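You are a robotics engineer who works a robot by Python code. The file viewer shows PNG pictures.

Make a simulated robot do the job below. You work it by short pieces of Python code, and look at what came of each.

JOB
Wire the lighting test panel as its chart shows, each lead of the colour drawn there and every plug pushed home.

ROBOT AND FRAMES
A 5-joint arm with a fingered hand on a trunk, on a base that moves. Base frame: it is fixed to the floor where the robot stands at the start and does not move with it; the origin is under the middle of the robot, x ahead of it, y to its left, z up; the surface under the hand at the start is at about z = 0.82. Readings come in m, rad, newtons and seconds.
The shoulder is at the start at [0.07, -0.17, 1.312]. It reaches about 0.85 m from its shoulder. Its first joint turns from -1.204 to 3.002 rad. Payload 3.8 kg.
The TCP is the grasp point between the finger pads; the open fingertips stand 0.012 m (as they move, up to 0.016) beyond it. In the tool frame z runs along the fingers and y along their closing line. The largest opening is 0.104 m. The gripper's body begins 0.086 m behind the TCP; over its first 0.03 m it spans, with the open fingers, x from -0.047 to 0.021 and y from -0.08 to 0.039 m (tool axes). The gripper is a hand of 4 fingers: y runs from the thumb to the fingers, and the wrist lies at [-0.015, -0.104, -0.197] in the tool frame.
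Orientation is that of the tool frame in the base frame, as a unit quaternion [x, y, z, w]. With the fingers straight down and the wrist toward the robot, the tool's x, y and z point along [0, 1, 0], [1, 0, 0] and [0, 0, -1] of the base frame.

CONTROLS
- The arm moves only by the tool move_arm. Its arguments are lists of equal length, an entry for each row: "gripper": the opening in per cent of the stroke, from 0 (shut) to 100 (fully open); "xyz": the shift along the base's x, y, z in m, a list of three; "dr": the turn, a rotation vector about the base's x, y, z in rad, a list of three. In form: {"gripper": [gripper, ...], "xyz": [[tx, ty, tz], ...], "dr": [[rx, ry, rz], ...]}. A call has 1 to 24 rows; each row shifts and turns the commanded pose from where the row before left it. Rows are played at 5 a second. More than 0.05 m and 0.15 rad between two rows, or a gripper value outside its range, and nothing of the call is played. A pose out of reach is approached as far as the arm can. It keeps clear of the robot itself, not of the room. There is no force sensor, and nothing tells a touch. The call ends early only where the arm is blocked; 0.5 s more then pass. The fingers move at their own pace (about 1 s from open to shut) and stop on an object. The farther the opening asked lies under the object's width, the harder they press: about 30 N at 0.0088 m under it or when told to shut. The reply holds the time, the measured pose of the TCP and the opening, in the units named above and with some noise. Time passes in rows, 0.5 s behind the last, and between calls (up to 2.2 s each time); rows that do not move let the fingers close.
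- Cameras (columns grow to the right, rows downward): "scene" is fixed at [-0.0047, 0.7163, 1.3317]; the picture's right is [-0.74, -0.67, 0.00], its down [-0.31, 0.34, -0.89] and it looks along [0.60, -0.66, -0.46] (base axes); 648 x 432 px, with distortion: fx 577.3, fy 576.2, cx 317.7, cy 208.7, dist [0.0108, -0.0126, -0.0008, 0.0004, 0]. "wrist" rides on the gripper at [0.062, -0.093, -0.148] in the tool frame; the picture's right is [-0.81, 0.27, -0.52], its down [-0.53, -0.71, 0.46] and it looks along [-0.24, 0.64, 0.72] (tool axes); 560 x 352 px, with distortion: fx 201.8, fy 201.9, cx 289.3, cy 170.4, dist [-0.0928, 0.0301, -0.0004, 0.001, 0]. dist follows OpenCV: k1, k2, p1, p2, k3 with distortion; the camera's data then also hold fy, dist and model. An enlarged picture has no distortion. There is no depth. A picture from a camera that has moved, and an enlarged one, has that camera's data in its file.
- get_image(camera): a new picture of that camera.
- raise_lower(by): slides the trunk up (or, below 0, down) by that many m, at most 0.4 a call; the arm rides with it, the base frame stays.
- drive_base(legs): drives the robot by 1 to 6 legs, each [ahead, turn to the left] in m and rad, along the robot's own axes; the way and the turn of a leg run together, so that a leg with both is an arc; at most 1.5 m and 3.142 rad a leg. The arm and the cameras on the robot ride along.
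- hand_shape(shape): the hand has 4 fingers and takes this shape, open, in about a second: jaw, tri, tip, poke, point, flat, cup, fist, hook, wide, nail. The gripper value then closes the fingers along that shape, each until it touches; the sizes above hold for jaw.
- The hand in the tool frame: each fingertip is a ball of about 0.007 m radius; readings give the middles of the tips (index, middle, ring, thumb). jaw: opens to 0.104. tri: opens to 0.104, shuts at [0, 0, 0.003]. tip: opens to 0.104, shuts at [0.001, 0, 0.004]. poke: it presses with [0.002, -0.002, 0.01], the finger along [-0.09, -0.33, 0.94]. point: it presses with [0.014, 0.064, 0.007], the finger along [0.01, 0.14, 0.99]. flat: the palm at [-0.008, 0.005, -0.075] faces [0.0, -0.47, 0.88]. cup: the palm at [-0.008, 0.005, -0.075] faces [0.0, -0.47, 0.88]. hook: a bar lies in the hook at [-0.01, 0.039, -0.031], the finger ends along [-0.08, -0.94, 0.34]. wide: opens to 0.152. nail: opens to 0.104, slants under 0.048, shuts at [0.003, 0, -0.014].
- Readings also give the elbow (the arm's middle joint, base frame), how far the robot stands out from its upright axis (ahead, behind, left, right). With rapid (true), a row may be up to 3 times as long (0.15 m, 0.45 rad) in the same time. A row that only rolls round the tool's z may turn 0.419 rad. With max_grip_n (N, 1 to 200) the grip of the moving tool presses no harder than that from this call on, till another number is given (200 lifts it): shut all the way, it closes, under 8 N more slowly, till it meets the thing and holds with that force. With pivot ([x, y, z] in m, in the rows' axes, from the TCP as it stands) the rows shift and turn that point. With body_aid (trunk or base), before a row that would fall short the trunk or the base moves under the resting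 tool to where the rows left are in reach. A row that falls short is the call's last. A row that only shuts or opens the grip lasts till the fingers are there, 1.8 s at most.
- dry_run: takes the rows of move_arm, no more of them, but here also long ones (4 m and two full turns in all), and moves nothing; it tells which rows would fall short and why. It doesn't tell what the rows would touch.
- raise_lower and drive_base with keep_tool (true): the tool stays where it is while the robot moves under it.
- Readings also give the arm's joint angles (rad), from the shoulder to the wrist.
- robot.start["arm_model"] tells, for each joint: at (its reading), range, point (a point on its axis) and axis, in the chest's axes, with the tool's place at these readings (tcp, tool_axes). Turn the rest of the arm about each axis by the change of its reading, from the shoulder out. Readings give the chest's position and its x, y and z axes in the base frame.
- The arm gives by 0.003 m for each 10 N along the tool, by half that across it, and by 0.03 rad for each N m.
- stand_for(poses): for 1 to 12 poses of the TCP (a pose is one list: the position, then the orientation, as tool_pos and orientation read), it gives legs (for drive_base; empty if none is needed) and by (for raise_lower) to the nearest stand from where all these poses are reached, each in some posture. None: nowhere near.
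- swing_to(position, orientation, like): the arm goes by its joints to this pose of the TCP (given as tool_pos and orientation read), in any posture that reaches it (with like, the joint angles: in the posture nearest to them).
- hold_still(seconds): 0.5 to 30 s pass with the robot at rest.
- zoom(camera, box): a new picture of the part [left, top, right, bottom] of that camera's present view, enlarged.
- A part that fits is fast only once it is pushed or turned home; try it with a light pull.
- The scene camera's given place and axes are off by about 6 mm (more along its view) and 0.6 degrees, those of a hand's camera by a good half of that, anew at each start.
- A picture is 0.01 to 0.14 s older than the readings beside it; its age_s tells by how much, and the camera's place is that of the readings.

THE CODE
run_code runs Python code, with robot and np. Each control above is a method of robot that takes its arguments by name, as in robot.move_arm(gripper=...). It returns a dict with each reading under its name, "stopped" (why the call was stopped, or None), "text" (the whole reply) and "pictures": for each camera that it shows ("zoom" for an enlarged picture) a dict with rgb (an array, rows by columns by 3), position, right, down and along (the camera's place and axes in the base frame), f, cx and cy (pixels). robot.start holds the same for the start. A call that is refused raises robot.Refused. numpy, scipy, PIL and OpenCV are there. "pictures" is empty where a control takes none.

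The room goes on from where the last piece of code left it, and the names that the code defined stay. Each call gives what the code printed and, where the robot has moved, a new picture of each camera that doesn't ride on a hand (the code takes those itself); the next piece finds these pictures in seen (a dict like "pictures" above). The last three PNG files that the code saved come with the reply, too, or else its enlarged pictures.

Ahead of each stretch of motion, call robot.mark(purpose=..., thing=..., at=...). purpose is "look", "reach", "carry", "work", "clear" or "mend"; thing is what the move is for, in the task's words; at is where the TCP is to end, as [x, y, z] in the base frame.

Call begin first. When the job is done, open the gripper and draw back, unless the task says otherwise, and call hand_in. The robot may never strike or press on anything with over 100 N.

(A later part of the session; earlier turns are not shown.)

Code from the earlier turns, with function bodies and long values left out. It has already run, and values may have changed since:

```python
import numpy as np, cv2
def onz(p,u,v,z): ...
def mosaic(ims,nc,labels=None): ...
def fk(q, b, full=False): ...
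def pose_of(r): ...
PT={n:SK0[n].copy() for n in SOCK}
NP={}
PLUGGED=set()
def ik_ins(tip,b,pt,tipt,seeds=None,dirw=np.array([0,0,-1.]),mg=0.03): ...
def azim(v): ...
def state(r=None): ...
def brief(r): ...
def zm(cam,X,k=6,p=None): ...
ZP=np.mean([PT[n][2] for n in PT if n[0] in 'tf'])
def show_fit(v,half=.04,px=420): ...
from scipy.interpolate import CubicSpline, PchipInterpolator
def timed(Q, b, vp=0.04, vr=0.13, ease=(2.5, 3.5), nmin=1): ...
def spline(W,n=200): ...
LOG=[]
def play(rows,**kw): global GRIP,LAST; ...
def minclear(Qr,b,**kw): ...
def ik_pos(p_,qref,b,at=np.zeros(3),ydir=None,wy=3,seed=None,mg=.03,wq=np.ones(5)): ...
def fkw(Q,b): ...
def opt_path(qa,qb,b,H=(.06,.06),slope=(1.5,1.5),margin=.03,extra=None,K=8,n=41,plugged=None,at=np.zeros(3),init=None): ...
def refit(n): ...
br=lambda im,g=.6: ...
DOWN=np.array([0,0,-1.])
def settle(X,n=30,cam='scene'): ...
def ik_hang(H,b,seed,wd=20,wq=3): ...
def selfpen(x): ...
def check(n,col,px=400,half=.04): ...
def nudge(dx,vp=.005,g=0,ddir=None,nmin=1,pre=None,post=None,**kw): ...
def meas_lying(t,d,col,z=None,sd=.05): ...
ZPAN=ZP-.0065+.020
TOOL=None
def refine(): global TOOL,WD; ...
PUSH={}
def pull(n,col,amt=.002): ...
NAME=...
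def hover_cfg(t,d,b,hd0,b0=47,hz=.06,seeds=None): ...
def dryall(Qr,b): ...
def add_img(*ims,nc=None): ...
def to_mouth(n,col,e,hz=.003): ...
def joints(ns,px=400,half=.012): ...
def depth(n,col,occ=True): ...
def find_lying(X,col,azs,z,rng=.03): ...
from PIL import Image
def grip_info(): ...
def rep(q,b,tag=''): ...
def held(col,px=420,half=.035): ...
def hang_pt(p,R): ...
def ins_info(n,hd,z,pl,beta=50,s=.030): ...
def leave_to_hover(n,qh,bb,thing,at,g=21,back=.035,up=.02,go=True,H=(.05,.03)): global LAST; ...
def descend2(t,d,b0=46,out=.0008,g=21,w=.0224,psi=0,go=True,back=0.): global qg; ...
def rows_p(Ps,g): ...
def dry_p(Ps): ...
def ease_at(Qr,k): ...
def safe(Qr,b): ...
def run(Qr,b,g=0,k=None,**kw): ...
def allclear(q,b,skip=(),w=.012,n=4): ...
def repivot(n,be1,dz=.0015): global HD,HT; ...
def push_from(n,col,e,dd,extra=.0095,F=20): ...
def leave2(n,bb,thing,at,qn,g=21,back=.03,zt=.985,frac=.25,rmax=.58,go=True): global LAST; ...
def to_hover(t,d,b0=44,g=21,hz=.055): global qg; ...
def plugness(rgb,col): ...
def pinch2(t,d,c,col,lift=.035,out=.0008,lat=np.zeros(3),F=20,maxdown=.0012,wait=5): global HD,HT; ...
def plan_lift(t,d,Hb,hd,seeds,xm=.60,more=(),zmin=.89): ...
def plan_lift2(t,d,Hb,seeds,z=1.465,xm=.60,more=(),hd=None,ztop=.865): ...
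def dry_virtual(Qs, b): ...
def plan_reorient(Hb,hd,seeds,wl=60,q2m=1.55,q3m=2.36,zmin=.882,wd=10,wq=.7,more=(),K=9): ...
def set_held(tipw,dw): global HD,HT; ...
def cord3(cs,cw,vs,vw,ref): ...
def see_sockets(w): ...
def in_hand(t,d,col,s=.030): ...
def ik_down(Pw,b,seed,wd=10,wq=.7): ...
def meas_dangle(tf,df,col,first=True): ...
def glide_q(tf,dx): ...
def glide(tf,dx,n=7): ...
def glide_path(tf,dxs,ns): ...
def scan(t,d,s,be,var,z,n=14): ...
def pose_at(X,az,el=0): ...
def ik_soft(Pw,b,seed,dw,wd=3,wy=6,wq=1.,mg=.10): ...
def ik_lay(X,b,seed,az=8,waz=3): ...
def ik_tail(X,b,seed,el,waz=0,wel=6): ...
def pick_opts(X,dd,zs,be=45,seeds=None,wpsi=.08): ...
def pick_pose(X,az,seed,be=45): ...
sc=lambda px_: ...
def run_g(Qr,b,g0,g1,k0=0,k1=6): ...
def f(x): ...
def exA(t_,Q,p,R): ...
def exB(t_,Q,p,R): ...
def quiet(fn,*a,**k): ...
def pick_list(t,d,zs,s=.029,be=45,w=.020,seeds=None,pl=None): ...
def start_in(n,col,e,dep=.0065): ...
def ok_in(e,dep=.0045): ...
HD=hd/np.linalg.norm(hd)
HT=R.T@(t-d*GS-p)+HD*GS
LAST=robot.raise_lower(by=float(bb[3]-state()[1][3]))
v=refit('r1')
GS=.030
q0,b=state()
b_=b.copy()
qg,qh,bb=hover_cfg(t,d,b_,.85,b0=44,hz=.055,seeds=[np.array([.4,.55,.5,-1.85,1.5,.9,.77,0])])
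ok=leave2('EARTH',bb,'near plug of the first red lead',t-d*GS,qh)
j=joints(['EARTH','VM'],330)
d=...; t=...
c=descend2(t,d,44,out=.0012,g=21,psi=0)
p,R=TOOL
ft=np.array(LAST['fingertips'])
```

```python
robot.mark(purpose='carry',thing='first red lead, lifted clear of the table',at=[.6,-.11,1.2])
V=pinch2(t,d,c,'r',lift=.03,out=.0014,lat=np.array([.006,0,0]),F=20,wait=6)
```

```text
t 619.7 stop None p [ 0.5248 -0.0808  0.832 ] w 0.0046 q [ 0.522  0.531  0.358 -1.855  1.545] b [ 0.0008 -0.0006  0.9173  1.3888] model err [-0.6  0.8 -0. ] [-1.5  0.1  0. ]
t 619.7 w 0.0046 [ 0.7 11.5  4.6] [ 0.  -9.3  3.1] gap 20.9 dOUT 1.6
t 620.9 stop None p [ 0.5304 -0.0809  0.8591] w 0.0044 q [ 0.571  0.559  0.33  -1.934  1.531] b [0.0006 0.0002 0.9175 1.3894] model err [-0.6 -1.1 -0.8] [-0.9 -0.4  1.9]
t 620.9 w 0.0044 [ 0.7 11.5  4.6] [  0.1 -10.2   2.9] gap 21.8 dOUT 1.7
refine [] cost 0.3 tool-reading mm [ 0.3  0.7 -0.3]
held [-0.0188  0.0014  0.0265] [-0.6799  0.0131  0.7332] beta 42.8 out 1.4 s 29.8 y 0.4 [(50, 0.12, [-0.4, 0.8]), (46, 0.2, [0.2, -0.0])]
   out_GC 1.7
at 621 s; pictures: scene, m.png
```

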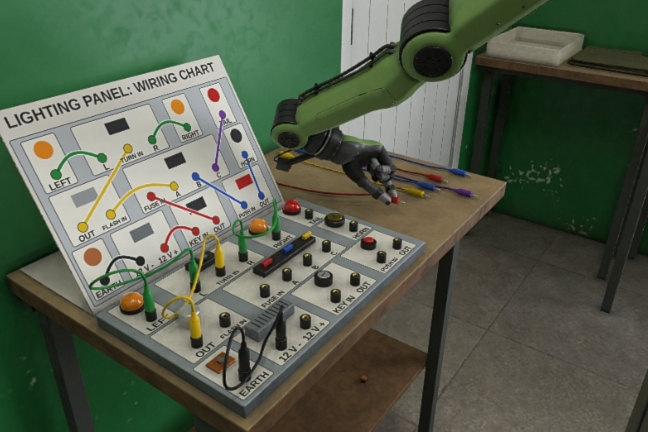

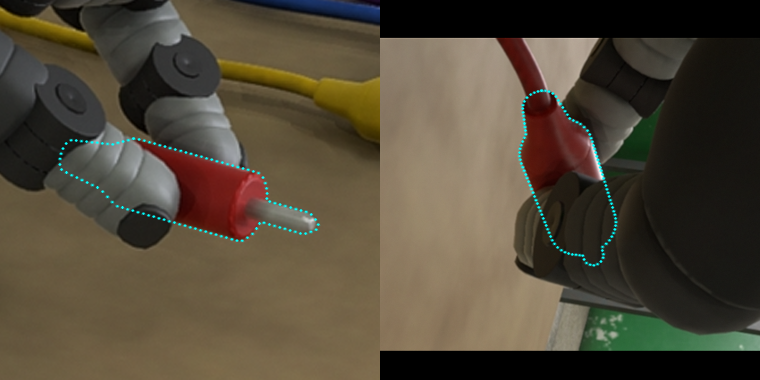

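```python
def segdist(P,A,B):
    u=B-A; s=np.clip((P-A)@u/(u@u),0,1); return np.linalg.norm(P-A-s[:,None]*u,axis=1)
def avoid(segs,r=.06,w=60):
    def ex(t_,Q,p,R):
        H=hang_pt(p,R)[:,:2]; return np.concatenate([np.maximum(0,r-segdist(H,PT[a][:2],PT[c][:2]+1e-6))*w for a,c in segs])
    return ex
Hb=np.array([.470,.085,.885])
Qa,Qb,bl=plan_lift2(t,d,Hb,[[-.77,1.7,1.61,.72,2.05]],xm=.59,more=[avoid([('R','RIGHT')],.07,80)])
print(dryall(Qa,state()[1]))
```

```text
end 0.0 [0.516 0.096 1.15 ] [-0.8   1.75  1.61  0.75  2.03] d [-0.  0. -1.] y [ 0.33  0.94 -0.01] (0.2389, 'chart')
top [ 0.618 -0.11   1.201] [-0.69  1.5   2.26 -1.96  1.26] d [ 0.26 -0.95  0.16] y [0.91 0.28 0.29] (0.2621, 'chart')
hang at top [ 0.6135 -0.0631  0.8646]
[[ 0.53 -0.08  0.94  0.58 -0.08  0.6   0.57  0.56  0.33 -1.93  1.53 -0.99 -0.11  0.02]
 [ 0.55 -0.09  0.94  0.59 -0.07  0.61  0.45  0.58  0.59 -1.96  1.29 -0.94 -0.34  0.05]
 [ 0.57 -0.1   0.96  0.6  -0.07  0.63  0.25  0.63  0.99 -1.98  0.98 -0.74 -0.67  0.05]
 [ 0.58 -0.11  1.01  0.6  -0.07  0.67  0.02  0.72  1.45 -1.98  0.79 -0.43 -0.9   0.01]
 [ 0.59 -0.12  1.08  0.6  -0.07  0.75 -0.26  0.93  1.92 -1.96  0.87 -0.11 -0.99 -0.03]
 [ 0.6  -0.12  1.15  0.59 -0.07  0.82 -0.55  1.26  2.21 -1.94  1.09  0.17 -0.98  0.06]
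 [ 0.62 -0.11  1.2   0.61 -0.06  0.86 -0.69  1.5   2.26 -1.96  1.26  0.26 -0.95  0.16]] 19 (0, 19, (0.0637, 'chart', [0.066, -0.103, -0.16]))
[[ 0.62 -0.11  1.2   0.61 -0.06  0.86 -0.69  1.5   2.26 -1.96  1.26  0.26 -0.95  0.16]
 [ 0.63 -0.06  1.22  0.61 -0.02  0.88 -0.61  1.53  2.31 -1.83  0.98  0.49 -0.84  0.23]
 [ 0.63  0.    1.23  0.6   0.03  0.88 -0.54  1.54  2.35 -1.58  0.63  0.78 -0.55  0.29]
 [ 0.61  0.08  1.22  0.57  0.09  0.88 -0.52  1.55  2.37 -1.22  0.45  0.95 -0.19  0.23]
 [ 0.58  0.15  1.21  0.52  0.15  0.88 -0.49  1.55  2.34 -0.82  0.57  1.    0.05  0.02]
 [ 0.57  0.19  1.2   0.51  0.19  0.88 -0.47  1.53  2.17 -0.37  0.87  0.95  0.17 -0.27]
 [ 0.56  0.19  1.19  0.5   0.18  0.88 -0.47  1.44  1.99 -0.01  1.17  0.79  0.25 -0.56]
 [ 0.54  0.18  1.17  0.49  0.16  0.88 -0.48  1.33  1.83  0.3   1.47  0.52  0.35 -0.78]
 [ 0.52  0.14  1.16  0.48  0.12  0.88 -0.57  1.36  1.7   0.59  1.81  0.16  0.36 -0.92]
 [ 0.52  0.1   1.15  0.47  0.09  0.88 -0.76  1.68  1.62  0.73  2.01  0.01  0.07 -1.  ]] 30 (7, 30, (0.2332, 'chart', [0.001, 0.014, 0.004]))
every row is in reach
at 621 s; pictures: scene
```

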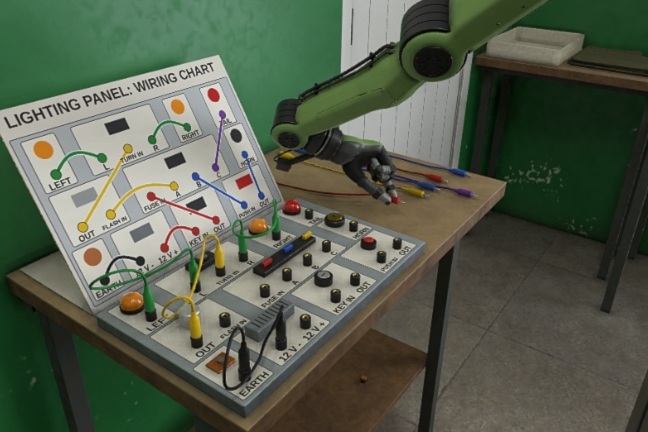

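```python
def gap_ok():
    ft=np.array(LAST['fingertips']); return np.linalg.norm(ft[0]-ft[3])>.018
def do_lift(Qa,bl,thing):
    global LAST
    if safe(Qa,state()[1]) is None: return False
    robot.mark(purpose='carry',thing=thing,at=[float(x) for x in fk(Qa[-1],bl)[0]])
    LAST=robot.raise_lower(by=float(bl[3]-state()[1][3])); brief(LAST)
    if not gap_ok(): print('LOST'); return False
    q0,b=state(); Qa=Qa+(q0-Qa[0])*np.linspace(1,0,len(Qa))[:,None]; ok=run(Qa,b,0); grip_info(); return ok and gap_ok()
if do_lift(Qa,bl,'first red lead, lifted clear of the table'):
    Qb,b=plan_reorient(Hb,None,[[-.77,1.7,1.61,.72,2.05]],wl=8,wd=5,wq=1.2,more=[avoid([('R','RIGHT')],.055,40)]); print(safe(Qb,b) is not None)
```

```text
in reach with offset [0, 0, 0] 19
t 622.3 stop None p [ 0.5313 -0.0819  0.9333] w 0.0044 q [ 0.571  0.559  0.33  -1.934  1.531] b [0.0007 0.0007 0.9174 1.4645] model err [ 0.3 -2.5 -1.7] [ 0.1 -0.3 -0.6]
in reach with offset [0, 0, 0] 19
t 626.5 stop None p [ 0.6162 -0.1093  1.2015] w 0.0061 q [-0.665  1.492  2.272 -1.977  1.234] b [ 0.0011 -0.0014  0.9174  1.4616] model err [-0.7  0.2 -1.4] [-0.1 -0.7  0.8]
t 626.5 w 0.0061 [ 0.9 10.6  4.2] [  1.4 -11.3   3.6] gap 21.9 dOUT 0.1
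end 0.0 [0.515 0.096 1.15 ] [-0.79  1.76  1.62  0.76  2.03] d [-0.  0. -1.] y [ 0.33  0.94 -0.01] (0.2389, 'chart')
[[ 0.62 -0.11  1.2   0.61 -0.06  0.87 -0.66  1.49  2.27 -1.98  1.23  0.25 -0.95  0.16]
 [ 0.64 -0.05  1.21  0.63  0.    0.88 -0.59  1.53  2.27 -1.78  1.31  0.41 -0.91 -0.  ]
 [ 0.68  0.04  1.2   0.65  0.09  0.88 -0.52  1.55  2.16 -1.31  1.43  0.62 -0.73 -0.29]
 [ 0.69  0.11  1.19  0.65  0.14  0.88 -0.48  1.55  1.97 -0.74  1.57  0.71 -0.43 -0.56]
 [ 0.65  0.15  1.17  0.59  0.17  0.88 -0.51  1.56  1.86 -0.22  1.68  0.65 -0.11 -0.76]
 [ 0.58  0.15  1.16  0.52  0.15  0.88 -0.59  1.6   1.79  0.24  1.79  0.42  0.11 -0.9 ]
 [ 0.53  0.11  1.15  0.48  0.1   0.88 -0.73  1.72  1.65  0.65  1.97  0.11  0.06 -0.99]
 [ 0.52  0.1   1.15  0.47  0.09  0.88 -0.79  1.76  1.62  0.76  2.03 -0.    0.   -1.  ]] 22 (9, 22, (0.1545, 'chart', [0.001, 0.014, 0.004]))
in reach with offset [0, 0, 0] 22
True
at 629 s; pictures: scene
```

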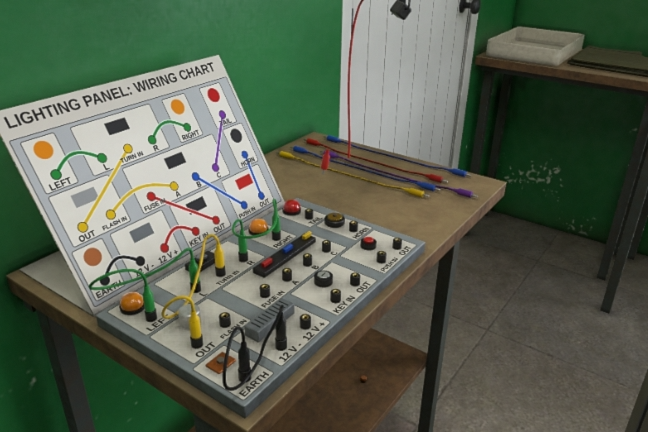

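```python
v=zm('scene',np.array([.61,-.06,.92]),4); Image.fromarray(v['rgb']).save('m.png')
def diagcap(w=70):
    # keep the hanging plug in front of the green plugs once it is over the panel
    def ex(t_,Q,p,R):
        H=hang_pt(p,R); cap=np.interp(H[:,1],[0,.06,.12,.2],[.63,.595,.545,.525]); return np.maximum(0,H[:,0]-cap)*w
    return ex
Qb,b=plan_reorient(Hb,None,[[-.77,1.7,1.61,.72,2.05]],wl=8,wd=5,wq=1.2,q3m=2.38,more=[diagcap()]); print(safe(Qb,b) is not None)
```

```text
end 0.0 [0.515 0.096 1.15 ] [-0.79  1.76  1.62  0.76  2.03] d [-0.  0. -1.] y [ 0.33  0.94 -0.01] (0.2389, 'chart')
[[ 0.62 -0.11  1.2   0.61 -0.06  0.87 -0.66  1.49  2.27 -1.98  1.23  0.25 -0.95  0.16]
 [ 0.62 -0.04  1.22  0.6   0.    0.88 -0.59  1.53  2.35 -1.8   1.13  0.49 -0.86  0.1 ]
 [ 0.61  0.05  1.21  0.57  0.09  0.88 -0.53  1.55  2.39 -1.42  1.05  0.79 -0.61 -0.06]
 [ 0.58  0.14  1.2   0.53  0.16  0.88 -0.5   1.55  2.33 -0.96  1.15  0.9  -0.3  -0.32]
 [ 0.57  0.18  1.18  0.52  0.19  0.88 -0.5   1.55  2.11 -0.38  1.38  0.8  -0.02 -0.61]
 [ 0.55  0.17  1.17  0.5   0.16  0.88 -0.59  1.63  1.87  0.19  1.66  0.51  0.15 -0.85]
 [ 0.53  0.12  1.15  0.48  0.1   0.88 -0.73  1.73  1.68  0.62  1.93  0.14  0.07 -0.99]
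 [ 0.52  0.1   1.15  0.47  0.09  0.88 -0.79  1.76  1.62  0.76  2.03 -0.    0.   -1.  ]] 22 (5, 22, (0.2379, 'chart', [0.001, 0.014, 0.004]))
in reach with offset [0, 0, 0] 22
True
at 634 s; pictures: scene, m.png
```

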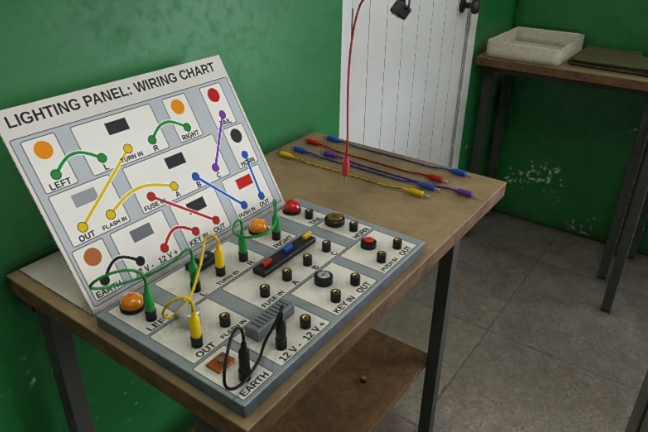

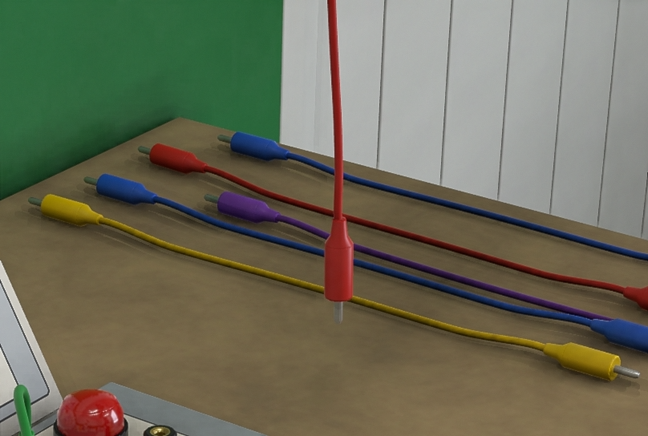

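```python
robot.mark(purpose='carry',thing='first red lead to the panel',at=[float(x) for x in fk(Qb[-1],b)[0]])
if run(Qb,b,0):
    grip_info(); Hh=hang_pt(*pose_of(LAST)); print('settle',settle(Hh+[0,0,.03],14)); tf,df=meas_dangle(Hh,DOWN,'r',True); print(tf-Hh); a_=np.array(Image.open('m.png')); V=held('r',380); add_img(a_)
```

```text
in reach with offset [0, 0, 0] 22
t 637.7 stop None p [0.5467 0.156  1.1659] w 0.0059 q [-0.618  1.649  1.817  0.309  1.721] b [0.0005 0.0007 0.9174 1.4647] model err [ 0.6 -2.1  0.1] [2.8 1.7 0.7]
t 637.7 w 0.0059 [ 0.9 12.2  4.3] [  2.4 -10.    3.8] gap 22.3 dOUT -0.6
settle 13
refine ['B', 'A', 'FUSE', 'KOUT', 'VP', 'FLASH'] cost 1.4 tool-reading mm [ 0.1  0.6 -1.4]
dangling [0.4816 0.1627 0.8871] [-0.006  0.095 -0.995] tilt 5.4 [(119, 0.12, [-0.0, -0.0]), (121, 0.1, [-0.2, 0.1])]
[-0.0119  0.0172  0.003 ]
refine ['B', 'A', 'FUSE', 'KOUT', 'KIN', 'VP', 'FLASH'] cost 2.2 tool-reading mm [ 0.2  0.5 -1.4]
held [-0.024   0.0018  0.0232] [-0.8009  0.0022  0.5988] beta 53.2 out -0.0 s 32.0 y 0.6 [(100, 0.09, [-0.3, 0.0]), (59, 0.14, [-0.0, -0.1])]
   out_GC 1.2
at 640 s; pictures: scene, m.png
```

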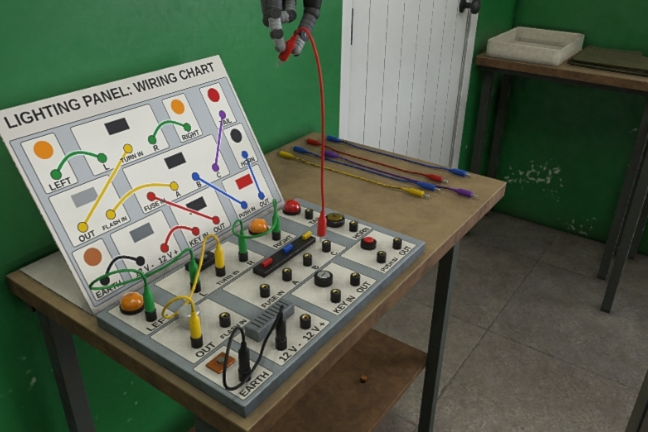

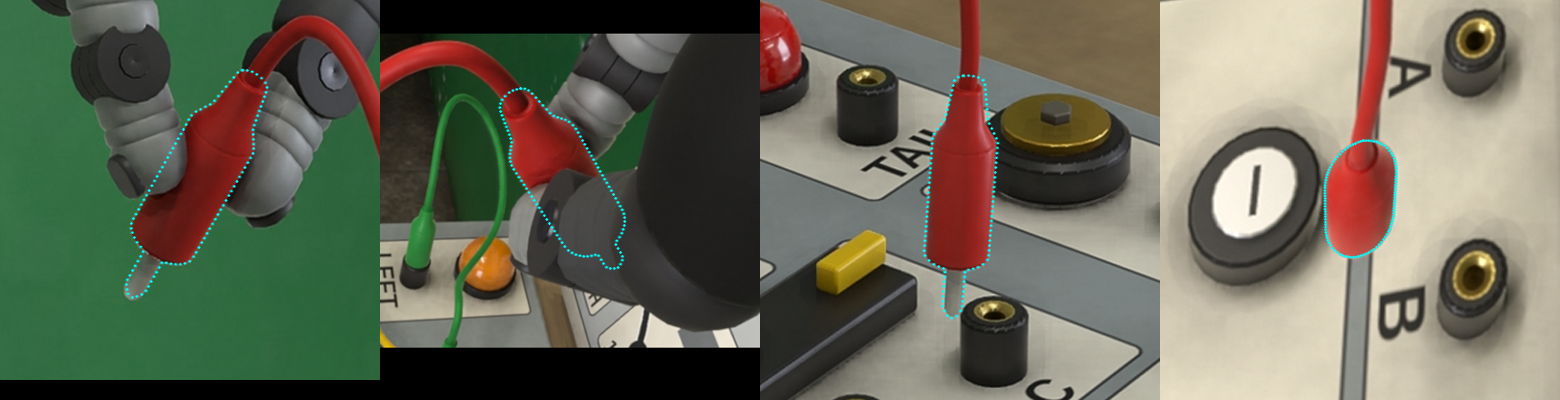

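```python
print([l for l in LOG[-1]['text'].split('\n') if ':' not in l[:25] or 'short' in l][:4])
q0,b=state(); off=tf-hang_pt(*fk(q0,b)); TT=np.array([.458,.086,ZPAN])
qT=ik_hang(TT+[0,0,.030]-off*[.6,.6,1],b,np.array([-.79,1.72,1.62,.72,2.03]),wd=5,wq=1.2).x; rep(qT,b)
Qr=timed(spline([q0,qT]),b,.018,.12,(1.5,3)); print(len(Qr))
if run(Qr,b,0):
    grip_info(); Hh=hang_pt(*pose_of(LAST))+off*[.6,.6,1]; print('settle',settle(Hh+[0,0,.03],10)); tf,df=meas_dangle(Hh,DOWN,'r',True); print(tf-Hh); a_=np.array(Image.open('m.png')); V=held('r',380); add_img(a_)
```

```text
["out of reach, approached as far as the arm can: row 16 (row 16: the arm can't take that pose from this posture; short by 0.005 m and 0.052 rad)", "joints allow a turn about the tool's z of: [0.0, 0.0]", 'trunk travel left (down, up): [-0.915, 0.025]']
 [0.51  0.081 1.127] [-0.77  1.53  1.6   0.73  2.11] d [ 0.01 -0.01 -1.  ] y [ 0.53  0.84 -0.01] (0.2264, 'chart')
9
in reach with offset [0, 0, 0] 9
t 642.5 stop None p [0.5099 0.0806 1.1257] w 0.0058 q [-0.775  1.541  1.602  0.726  2.108] b [ 0.0014 -0.0012  0.9174  1.4622] model err [-0.7  1.   0.4] [ 1.  -3.1 -0.7]
t 642.5 w 0.0058 [ 0.9 12.2  4.3] [  0.1 -10.    2.6] gap 22.3 dOUT 1.8
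settle -1
refine ['C', 'HORN', 'B', 'KOUT'] cost 0.6 tool-reading mm [ 0.2 -0.5 -0.4]
dangling [0.4638 0.0987 0.8598] [-0.003  0.083 -0.997] tilt 4.8 [(108, 0.14, [0.0, -0.0]), (123, 0.12, [-0.0, -0.0])]
[ 0.0064  0.0128 -0.0087]
refine ['C', 'HORN', 'B'] cost 0.6 tool-reading mm [ 0.2 -0.5 -0.4]
held [-0.0222  0.002   0.0244] [-0.7651  0.0092  0.6438] beta 49.9 out 1.4 s 30.8 y 0.6 [(58, 0.07, [-0.2, 0.2]), (65, 0.11, [-0.0, -0.1])]
   out_GC 1.5
at 646 s; pictures: scene, m.png
```

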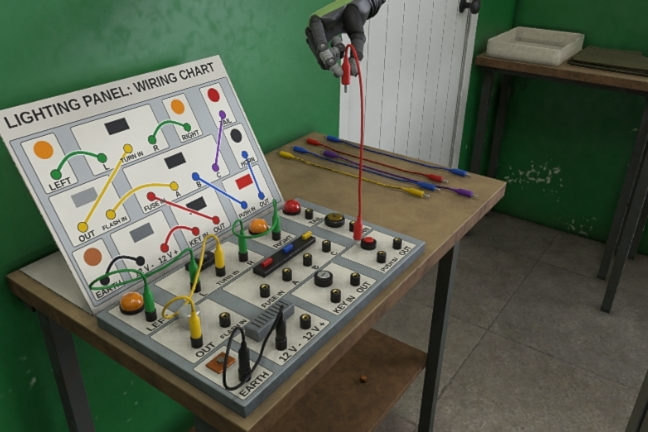

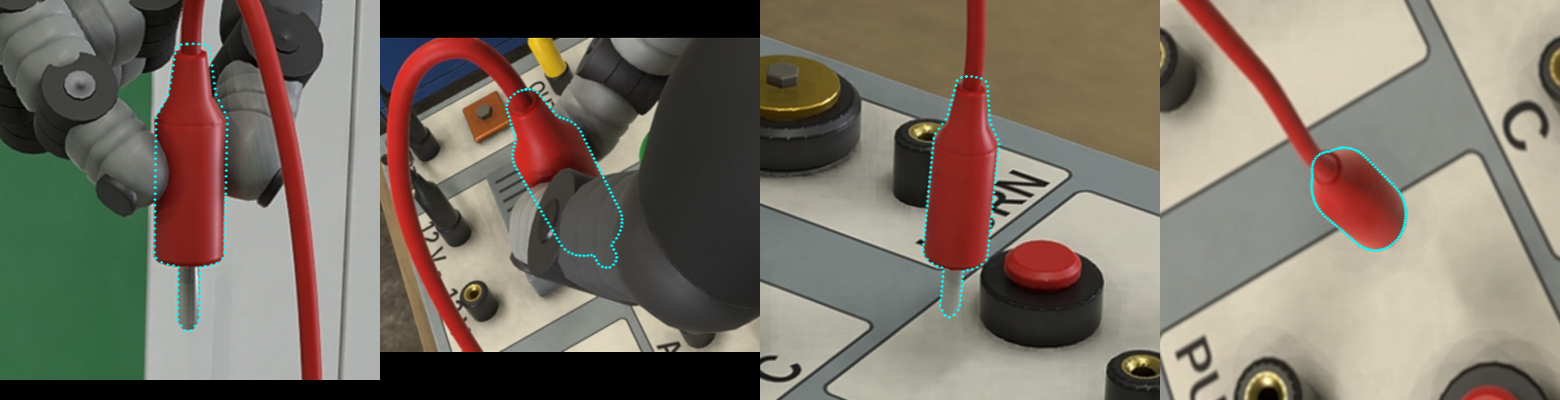

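```python
_play=play
def play(rows,**kw):
    r=_play(rows,**kw)
    if 'out of reach' in r['text']: print('SHORT:',[l for l in r['text'].split('\n') if 'out of reach' in l][0][:170]); r['stopped']=r['stopped'] or 'short'
    return r
def lay_plan(tf,T,sock,az0,hz=.028,slack=(.012,.021,.026),off1=(.04,0,0),n=36,seed=None,pw=2,show=True):
    q0,b=state(); p0,R0_=fk(q0,b); r0=p0[2]-tf[2]; off0=p0-tf-[0,0,r0]; off1=np.array(off1,float)
    q1=ik_ins(PT[sock]+[0,0,hz],b,HD,HT,[np.array(seed if seed is not None else [0,.35,1.2,-.2,1.45])]).x; p1,R1=fk(q1,b)
    e=p1-off1-T; r1=np.linalg.norm(e); ph1=np.arccos(e[2]/r1); az1=azim(e); print('r0 %.3f end r %.3f az %.0f tool az %.0f'%(r0,r1,az1,azim(R1[:,2])),q1)
    f=np.linspace(0,1,n); r=PchipInterpolator([0,.18,.45,.72,1],[r0-.003,r0-slack[0],r0-slack[1],max(r0-slack[2],r1-.005),r1])(f); ph=f*ph1; az=np.radians(az0+((az1-az0+180)%360-180)*f**pw)
    Pp=T+r[:,None]*np.stack([np.sin(ph)*np.cos(az),np.sin(ph)*np.sin(az),np.cos(ph)],1)+off0+(off1-off0)*f[:,None]
    qa=ik_pos(Pp[0],q0,b); Pm=PchipInterpolator(f,Pp)
    def ex(t,Q,p,R):
        D=np.linalg.norm(p[:,None]-Pm(np.linspace(0,1,150))[None],axis=2); j=D.argmin(1); return np.r_[(p-Pm(j/149)).ravel()*150,(R@HD-DOWN).ravel()*2,selfpen(Q)*80]
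    Qi=[qa]
    for k in range(1,n): Qi.append(ik_pos(Pp[k],qa+(q1-qa)*f[k]**.7,b,seed=Qi[-1],mg=.05))
    Q=opt_path(qa,q1,b,H=(0,0),slope=(0,0),extra=ex,K=10,init=np.array(Qi))
    Qa=timed(spline([q0,qa],20),b,.009,.1,(1,0),4); Qb=timed(Q,b,[.018,.028,.030,.028],.14,(0,3)); Qr=np.r_[Qa,Qb[1:]]
    pp,Rr,_=fkw(Qr,b)
    if show: print(np.c_[pp,Qr,Rr@HD].round(2)[::3])
    print('path error',np.linalg.norm(fkw(Q,b)[0][:,None]-Pm(np.linspace(0,1,400))[None],axis=2).min(1).max(),len(Qr),minclear(Qr,b)); return Qr,b,len(Qa)-1
tf,df=meas_dangle(tf,df,'r',False)
Qr,b,k=lay_plan(tf,TT,'VP',68,slack=(.010,.032,.052),seed=[-.2,.1,1.5,-.4,1.1],pw=3); print(k,selfpen(Qr).max(), dryall(Qr,b))
for be in (50,55): print(ins_info('VP',b[2],b[3],PLUGGED,be))
```

```text
refine ['C', 'HORN', 'B'] cost 0.6 tool-reading mm [ 0.2 -0.5 -0.6]
dangling [0.4639 0.0985 0.8597] [-0.003  0.081 -0.997] tilt 4.6 [(108, 0.1, [0.0, -0.0]), (124, 0.13, [-0.0, -0.0])]
r0 0.266 end r 0.220 az 117 tool az 96 [-0.2789  0.0586  1.6094 -0.3067  1.1759]
[[ 0.51  0.08  1.13 -0.78  1.54  1.6   0.73  2.11 -0.04  0.02 -1.  ]
 [ 0.51  0.07  1.11 -0.81  1.52  1.61  0.68  2.1  -0.04 -0.01 -1.  ]
 [ 0.52  0.1   1.1  -0.72  1.36  1.71  0.41  2.09  0.01  0.05 -1.  ]
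 [ 0.53  0.14  1.08 -0.56  1.02  1.86 -0.04  2.    0.07  0.11 -0.99]
 [ 0.54  0.2   1.03 -0.33  0.57  1.86 -0.45  1.73  0.04  0.07 -1.  ]
 [ 0.51  0.25  0.97 -0.2   0.3   1.71 -0.5   1.45  0.    0.   -1.  ]
 [ 0.44  0.27  0.93 -0.23  0.12  1.62 -0.37  1.25  0.    0.   -1.  ]
 [ 0.41  0.27  0.92 -0.28  0.06  1.61 -0.31  1.18  0.   -0.   -1.  ]]
path error 0.0007514934676248824 22 (21, 22, (0.0451, 'VM', [0.001, 0.014, 0.004]))
4 0.0 every row is in reach
95:13batt
94:13batt
at 646 s; pictures: scene, m.png
```

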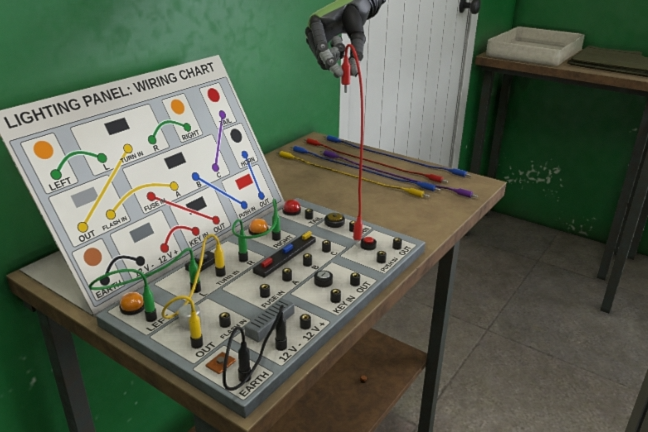

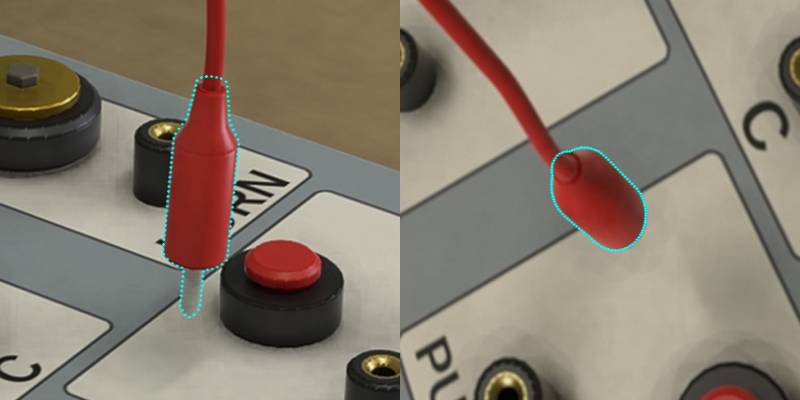

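```python
robot.mark(purpose='carry',thing='red plug to socket 12 V+',at=[float(x) for x in fk(Qr[-1],b)[0]])
if run(Qr,b,0):
    grip_info(); e=check('VP','r')
    a_=np.array(Image.open('m.png')); v=zm('scene',np.array([.44,.19,.86]),3); Image.fromarray(mosaic([a_,br(v['rgb'],.75)],2)).save('m.png')
```

```text
in reach with offset [0, 0, 0] 22
t 650.1 stop None p [0.4045 0.2705 0.9158] w 0.0065 q [-0.278  0.063  1.6   -0.295  1.176] b [-0.0001 -0.0005  0.9174  1.4648] model err [-0.7  0.8 -0.5] [ 1.   1.4 -1. ]
t 650.1 w 0.0065 [ 0.9 12.2  4.3] [  1.1 -10.2   2.9] gap 22.4 dOUT 0.9
refine [] cost 0.1 tool-reading mm [ 0.2  0.1 -0.4]
held [-0.0225  0.001   0.0222] [-0.7945 -0.0326  0.6064] beta 52.6 out 0.5 s 30.0 y 0.9 [(98, 0.08, [-1.3, -0.4]), (54, 0.25, [0.2, 0.0])]
tip-VP [-0.3 -0.9 29.3] dir [-0.034 -0.051 -0.998] tips [0.0009, 0.0122, 0.0043] [0.0011, -0.0102, 0.0029]
at 650 s; pictures: scene, m.png
```

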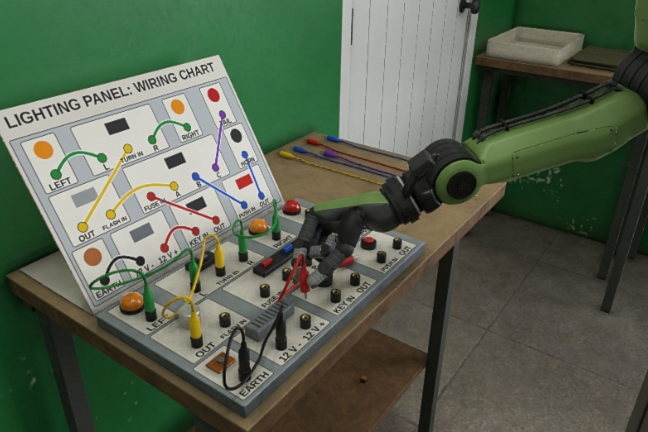

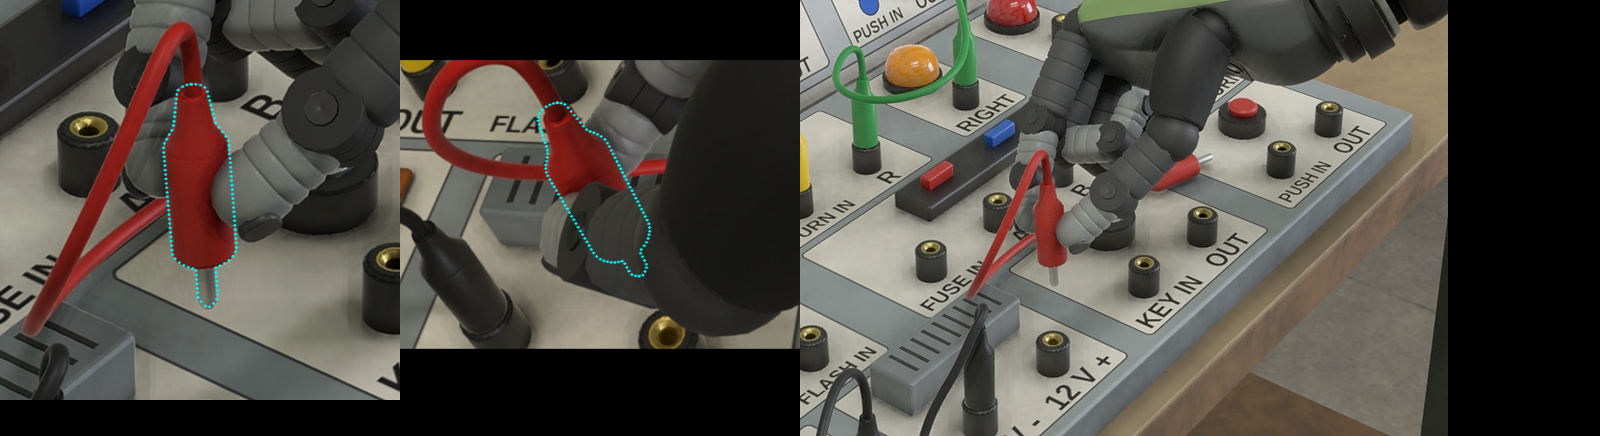

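```python
def insert2(n,col,e,extra=.006):
    e=to_mouth(n,col,e,hz=.0025); ims=[np.array(Image.open('m.png'))[:,:380]]; dd=TOOL[1]@HD; dp=None
    if np.hypot(*e[:2])<.0026 and np.hypot(*dd[:2])<.06:
        e=start_in(n,col,e,dep=.0068); ims.append(np.array(Image.open('m.png'))[:,:380])
        if ok_in(e,.0042) and gap_ok():
            dp=push_from(n,col,e,TOOL[1]@HD,extra=extra); ims.append(np.array(Image.open('m.png')))
            if dp>.0129: dp=pull(n,col); grip_info()
            ims.append(joints([n],380))
        else: print('NOT IN')
    else: print('NOT STARTED')
    Image.fromarray(mosaic(ims,4)).save('m.png'); return e,dp
e,dp=insert2('VP','r',e)
```

```text
t 651.4 stop None p [0.4022 0.2693 0.8899] w 0.007 q [-0.255  0.056  1.449 -0.119  1.173] b [-0.0001 -0.0004  0.9174  1.4649] model err [-1.3  0.4 -1. ] [ 0.3 -0.7 -2. ]
refine ['FLASH'] cost 0.6 tool-reading mm [ 1.  -0.2  0.5]
held [-0.0233  0.0015  0.0234] [-0.7874 -0.0155  0.6163] beta 51.9 out 1.1 s 31.3 y 1.0 [(92, 0.13, [-0.8, 0.2]), (60, 0.19, [0.1, -0.2])]
tip-VP [-1.  -0.8  2.7] dir [ 0.008  0.003 -1.   ] tips [0.0009, 0.0122, 0.0043] [0.0006, -0.0102, 0.0021]
t 652.7 stop None p [0.4055 0.2705 0.8809] w 0.0054 q [-0.236  0.054  1.395 -0.086  1.171] b [-0.0005 -0.0009  0.9174  1.4649] model err [1.5 1.1 0.2] [ 5.7 -2.9  1.3]
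t 652.7 w 0.0054 [ 1.9 12.8  4.4] [ 0.9 -9.7  3.4] gap 22.5 dOUT 1.4
refine ['FLASH'] cost 0.8 tool-reading mm [-0.8 -0.3  1. ]
held [-0.0233  0.0011  0.0223] [-0.8228 -0.0437  0.5666] beta 55.4 out 1.1 s 30.8 y 0.9 [(98, 0.07, [-0.8, 0.0]), (55, 0.19, [0.1, -0.1])]
tip-VP [ 0.4 -0.7 -5. ] dir [-0.011 -0.059 -0.998] tips [0.0019, 0.0128, 0.0044] [0.0009, -0.0097, 0.0034]
t 654.0 stop None p [0.4048 0.2697 0.8723] w 0.0052 q [-0.22   0.052  1.337 -0.031  1.171] b [-0.0006 -0.0006  0.9174  1.4645] model err [ 0.5 -0.6  0.5] [ 0.9 -2.5  2. ]
VP depth mm 13.01 lean [-0.009 -0.027] [(98, 0.11, [0.0, -0.0])]
hand moved 9.1 of 14.4
t 654.0 w 0.0052 [ 0.7 12.4  5.6] [ 1.7 -9.   2.1] gap 21.7 dOUT 1.9
t 655.3 stop None p [0.4044 0.2689 0.8741] w 0.0053 q [-0.23   0.054  1.363 -0.059  1.171] b [ 0.0001 -0.0006  0.9175  1.4652] model err [ 0.4  0.7 -0.4] [-0.2  0.  -0.6]
VP depth mm 12.99 lean [ 0.012 -0.01 ] [(101, 0.11, [0.0, -0.0])]
t 655.3 w 0.0053 [ 0.7 12.4  5.6] [ 0.4 -9.8  1.7] gap 22.5 dOUT 3.1
at 655 s; pictures: scene, m.png
```

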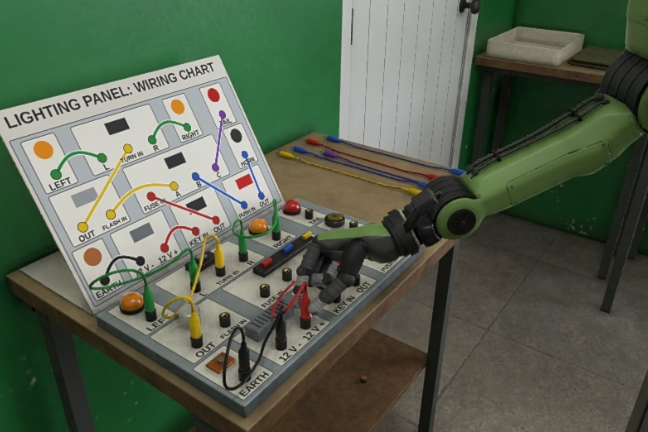

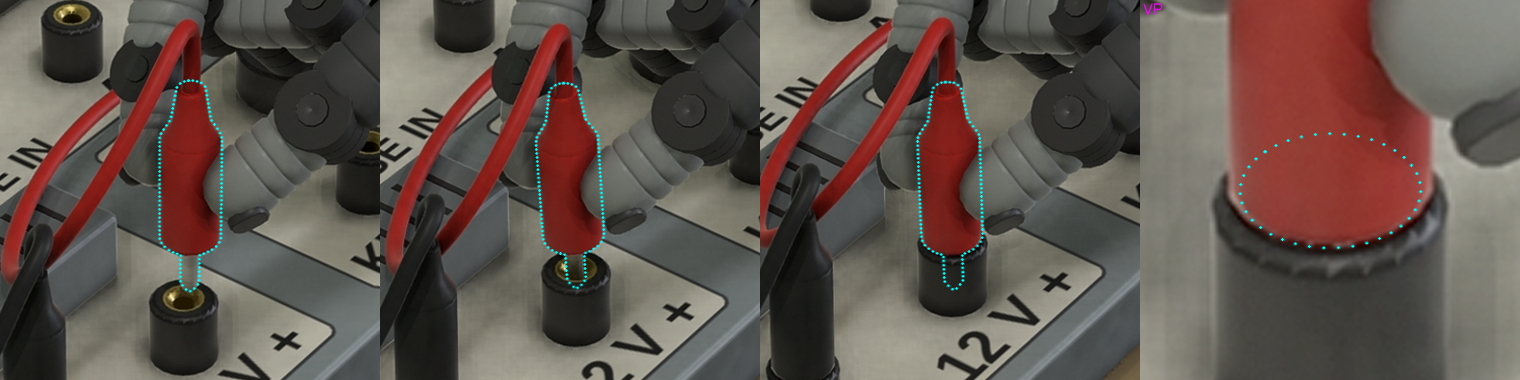

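```python
j=joints(['VP','FOUT','TURN','R'],380,half=.010); Image.fromarray(j).save('m.png')
for n,col in (('FOUT','y'),('TURN','y'),('R','g'),('LEFT','g'),('VP','r')): depth(n,col)
```

```text
FOUT depth mm 13.29 lean [ 0.026 -0.016] [(124, 0.08, [0.0, -0.0])]
TURN depth mm 13.28 lean [ 0.024 -0.015] [(125, 0.07, [-0.0, -0.0])]
R depth mm 13.14 lean [ 0.026 -0.01 ] [(117, 0.15, [0.0, -0.0])]
LEFT depth mm 13.28 lean [ 0.029 -0.017] [(125, 0.11, [-0.0, 0.0])]
VP depth mm 12.99 lean [ 0.011 -0.009] [(101, 0.13, [0.0, -0.0])]
at 655 s; pictures: m.png
```

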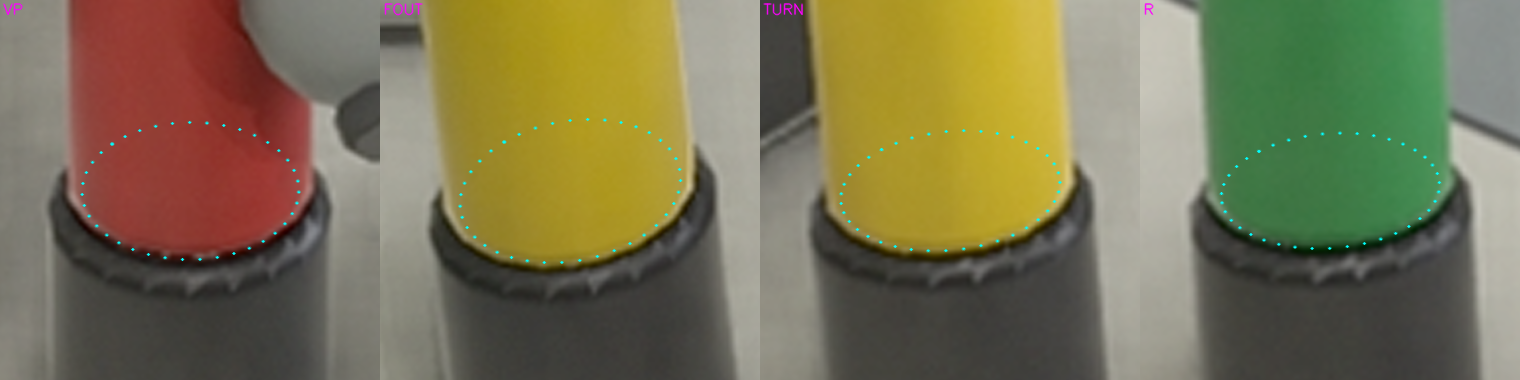

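```python
def press(n,col,dz=.011):
    robot.mark(purpose='work',thing='plug pressed home in socket '+NAME[n],at=[float(x) for x in LAST['tool_pos']])
    z0=LAST['tool_pos'][2]; nudge(np.array([0,0,-dz]),vp=.005); v,dp=depth(n,col); PUSH[n]=dz-(z0-LAST['tool_pos'][2])-.002; grip_info(); return dp
dp=press('VP','r',.0105); j=joints(['VP'],380,half=.010); Image.fromarray(j).save('m.png')
```

```text
t 656.4 stop None p [0.4058 0.2693 0.87  ] w 0.0053 q [-0.216  0.054  1.326 -0.021  1.175] b [-0.0012 -0.0004  0.9172  1.4657] model err [ 0.8 -1.  -1.9] [ 0.6 -1.1  2.4]
VP depth mm 13.27 lean [ 0.014 -0.021] [(97, 0.08, [0.0, -0.0])]
t 656.4 w 0.0053 [ 1.6 10.9  5.3] [ 2.  -9.2  2.8] gap 20.3 dOUT 1.6
at 656 s; pictures: scene, m.png
```

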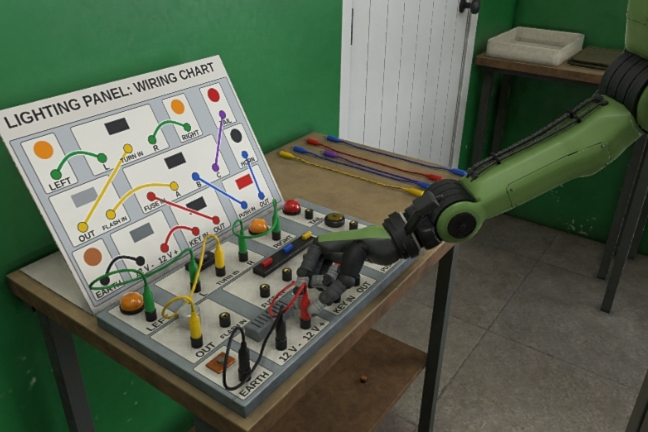

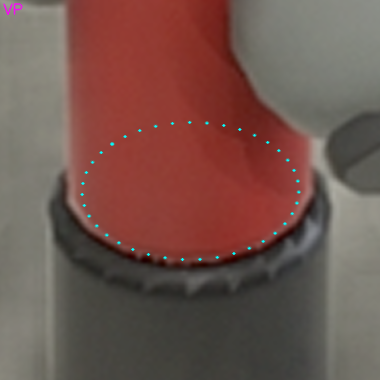

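```python
PUSH['VP']+=.002; dp=pull('VP','r',.0015); j=joints(['VP'],380,half=.010); PLUGGED.add('VP')
A=onz(v,412,157,.8463); B=onz(v,352,190,.8465); d=(A-B)/np.linalg.norm(A-B); t=A; print(A,B,azim(d))
q0,b=state(); res=pick_list(t,d,(1.465,1.42,1.38),seeds={'pos':[np.r_[-.3,.6,1.4,-1.8,1.4,1.5,0,.8]]},be=44)
for c_,x,bb in res: print(ins_info('KIN',bb[2],bb[3],PLUGGED,50))
Image.fromarray(j).save('m.png')
```

```text
t 657.2 stop None p [0.4056 0.2692 0.8729] w 0.0049 q [-0.225  0.054  1.353 -0.052  1.175] b [-0.0003 -0.0005  0.9174  1.4648] model err [ 1.   0.1 -0.3] [-2.1  0.5  1. ]
VP depth mm 13.23 lean [ 0.016 -0.022] [(98, 0.11, [0.0, -0.0])]
[0.4562 0.1022 0.8463] [0.4588 0.147  0.8465] -93.35605675959309
pos 1.465: 0.0 [-0.36  0.54  1.26 -1.74  1.48  1.74] psi -0 be 44 [(0.0001, 'panel'), (0.0014, 'KOUT'), (0.0095, 'B')]
pos 1.420: 0.0 [-0.38  0.58  1.48 -1.89  1.44  1.67] psi -0 be 44 [(0.0001, 'panel'), (0.0014, 'KOUT'), (0.0095, 'B')]
pos 1.380: 2.0 [-0.39  0.62  1.74 -1.96  1.41  1.54] psi -2 be 52 [(-0.0005, 'panel'), (0.0043, 'KOUT'), (0.0117, 'B')]
152:16key2
157:18key2
158:18key2
at 657 s; pictures: scene, m.png
```

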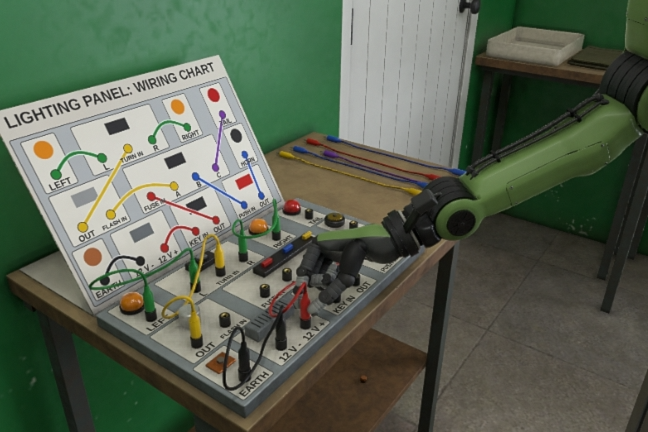

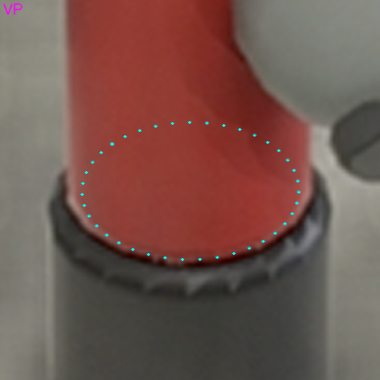

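```python
GS=.030; q0,b=state(); qg,qh,bb=hover_cfg(t,d,b,1.7,b0=44,hz=.06,seeds=[np.array([-.36,.54,1.26,-1.74,1.48,1.74,.77,0])])
print(quiet(leave_to_hover,'VP',qh,b,'loose red plug',t-d*GS)); brief(LAST)
(t,d),im=find_lying(t-d*.026,'r',(255,267,280),z=.8463); Image.fromarray(mosaic([im,br(zm('scene',np.array([.43,.22,.86]),3)['rgb'],.75),joints(['VP'],380)],3)).save('m.png')
res=pick_list(t,d,(1.465,),seeds={'pos':[np.r_[-.3,.6,1.4,-1.8,1.4,1.5,0,.8]]},be=44)
```

```text
grasp 0.0 [-0.356  0.54   1.266 -1.738  1.482  1.739] [44. -0.] (0.0003, 'KOUT', [0.0, -0.028, -0.017])
hover [-0.434  0.604  1.497 -1.957  1.425] [-5.2 -1.8  3.5]
True
t 663.4 stop None p [ 0.4112 -0.244   0.9121] w 0.0224 q [-0.445  0.604  1.508 -1.957  1.433] b [ 0.0004 -0.0006  0.9174  1.4648] model err [1.6 1.8 0.8] [1.8 0.1 0.8]
found 8.8 [0.4523 0.1022 0.8454] az -102.3 el -3.4 [(126, 0.2, [0.0, 0.0])]
pos 1.465: 0.0 [-0.25  0.52  1.23 -1.78  1.51  1.64] psi -0 be 44 [(0.0009, 'panel'), (0.004, 'KOUT'), (0.0104, 'VM')]
at 663 s; pictures: scene, m.png
```

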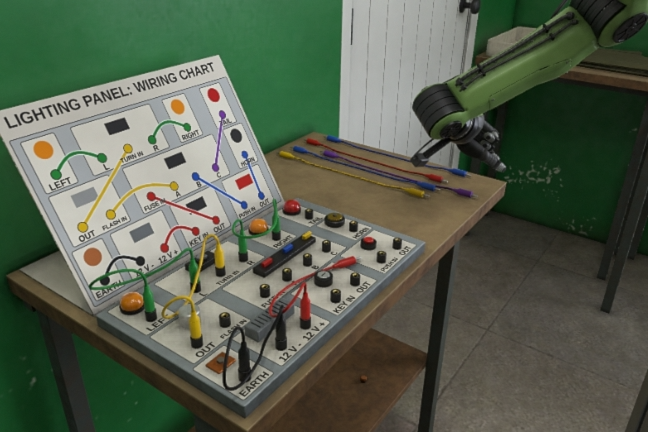

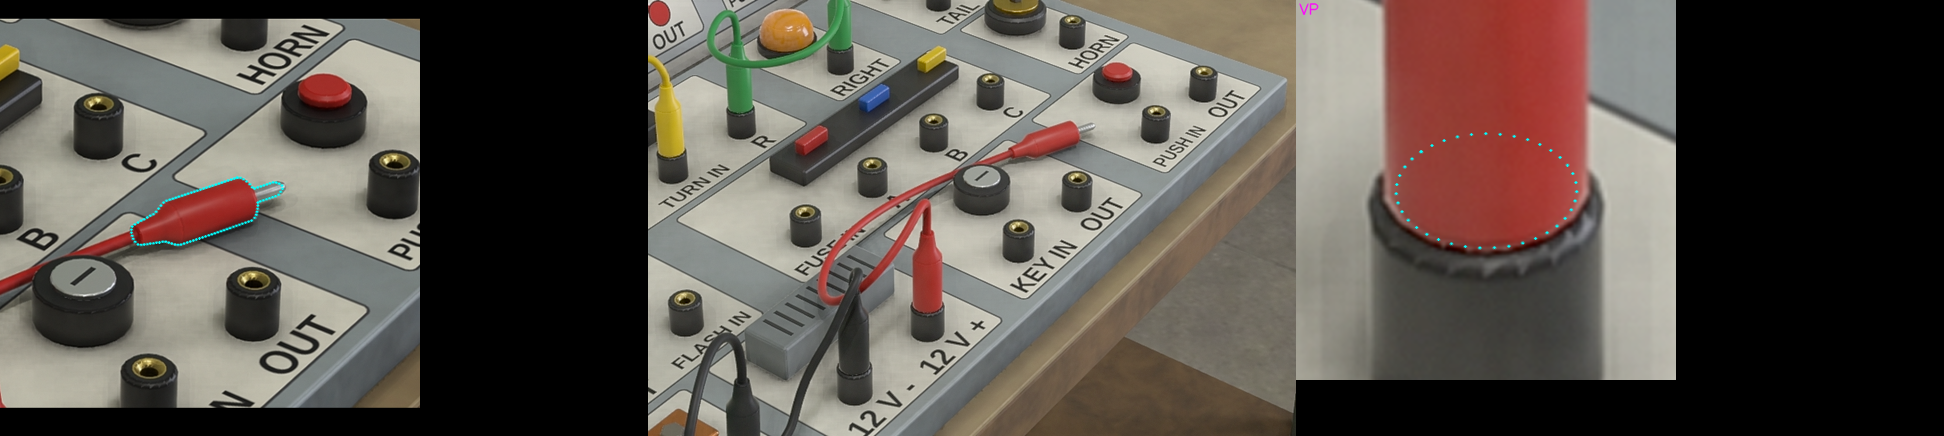

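```python
import inspect
print(t,d,GS,state())
v=zm('scene',np.array([.47,.17,.85]),2); Image.fromarray(br(v['rgb'],.8)).resize((1296,864),Image.LANCZOS).save('m.png')
```

```text
[0.4523 0.1022 0.8454] [-0.2128 -0.9753 -0.0599] 0.03 (array([-0.445,  0.604,  1.508, -1.957,  1.433]), array([ 0.0004, -0.0006,  0.9174,  1.4648]))
at 663 s; pictures: m.png
```

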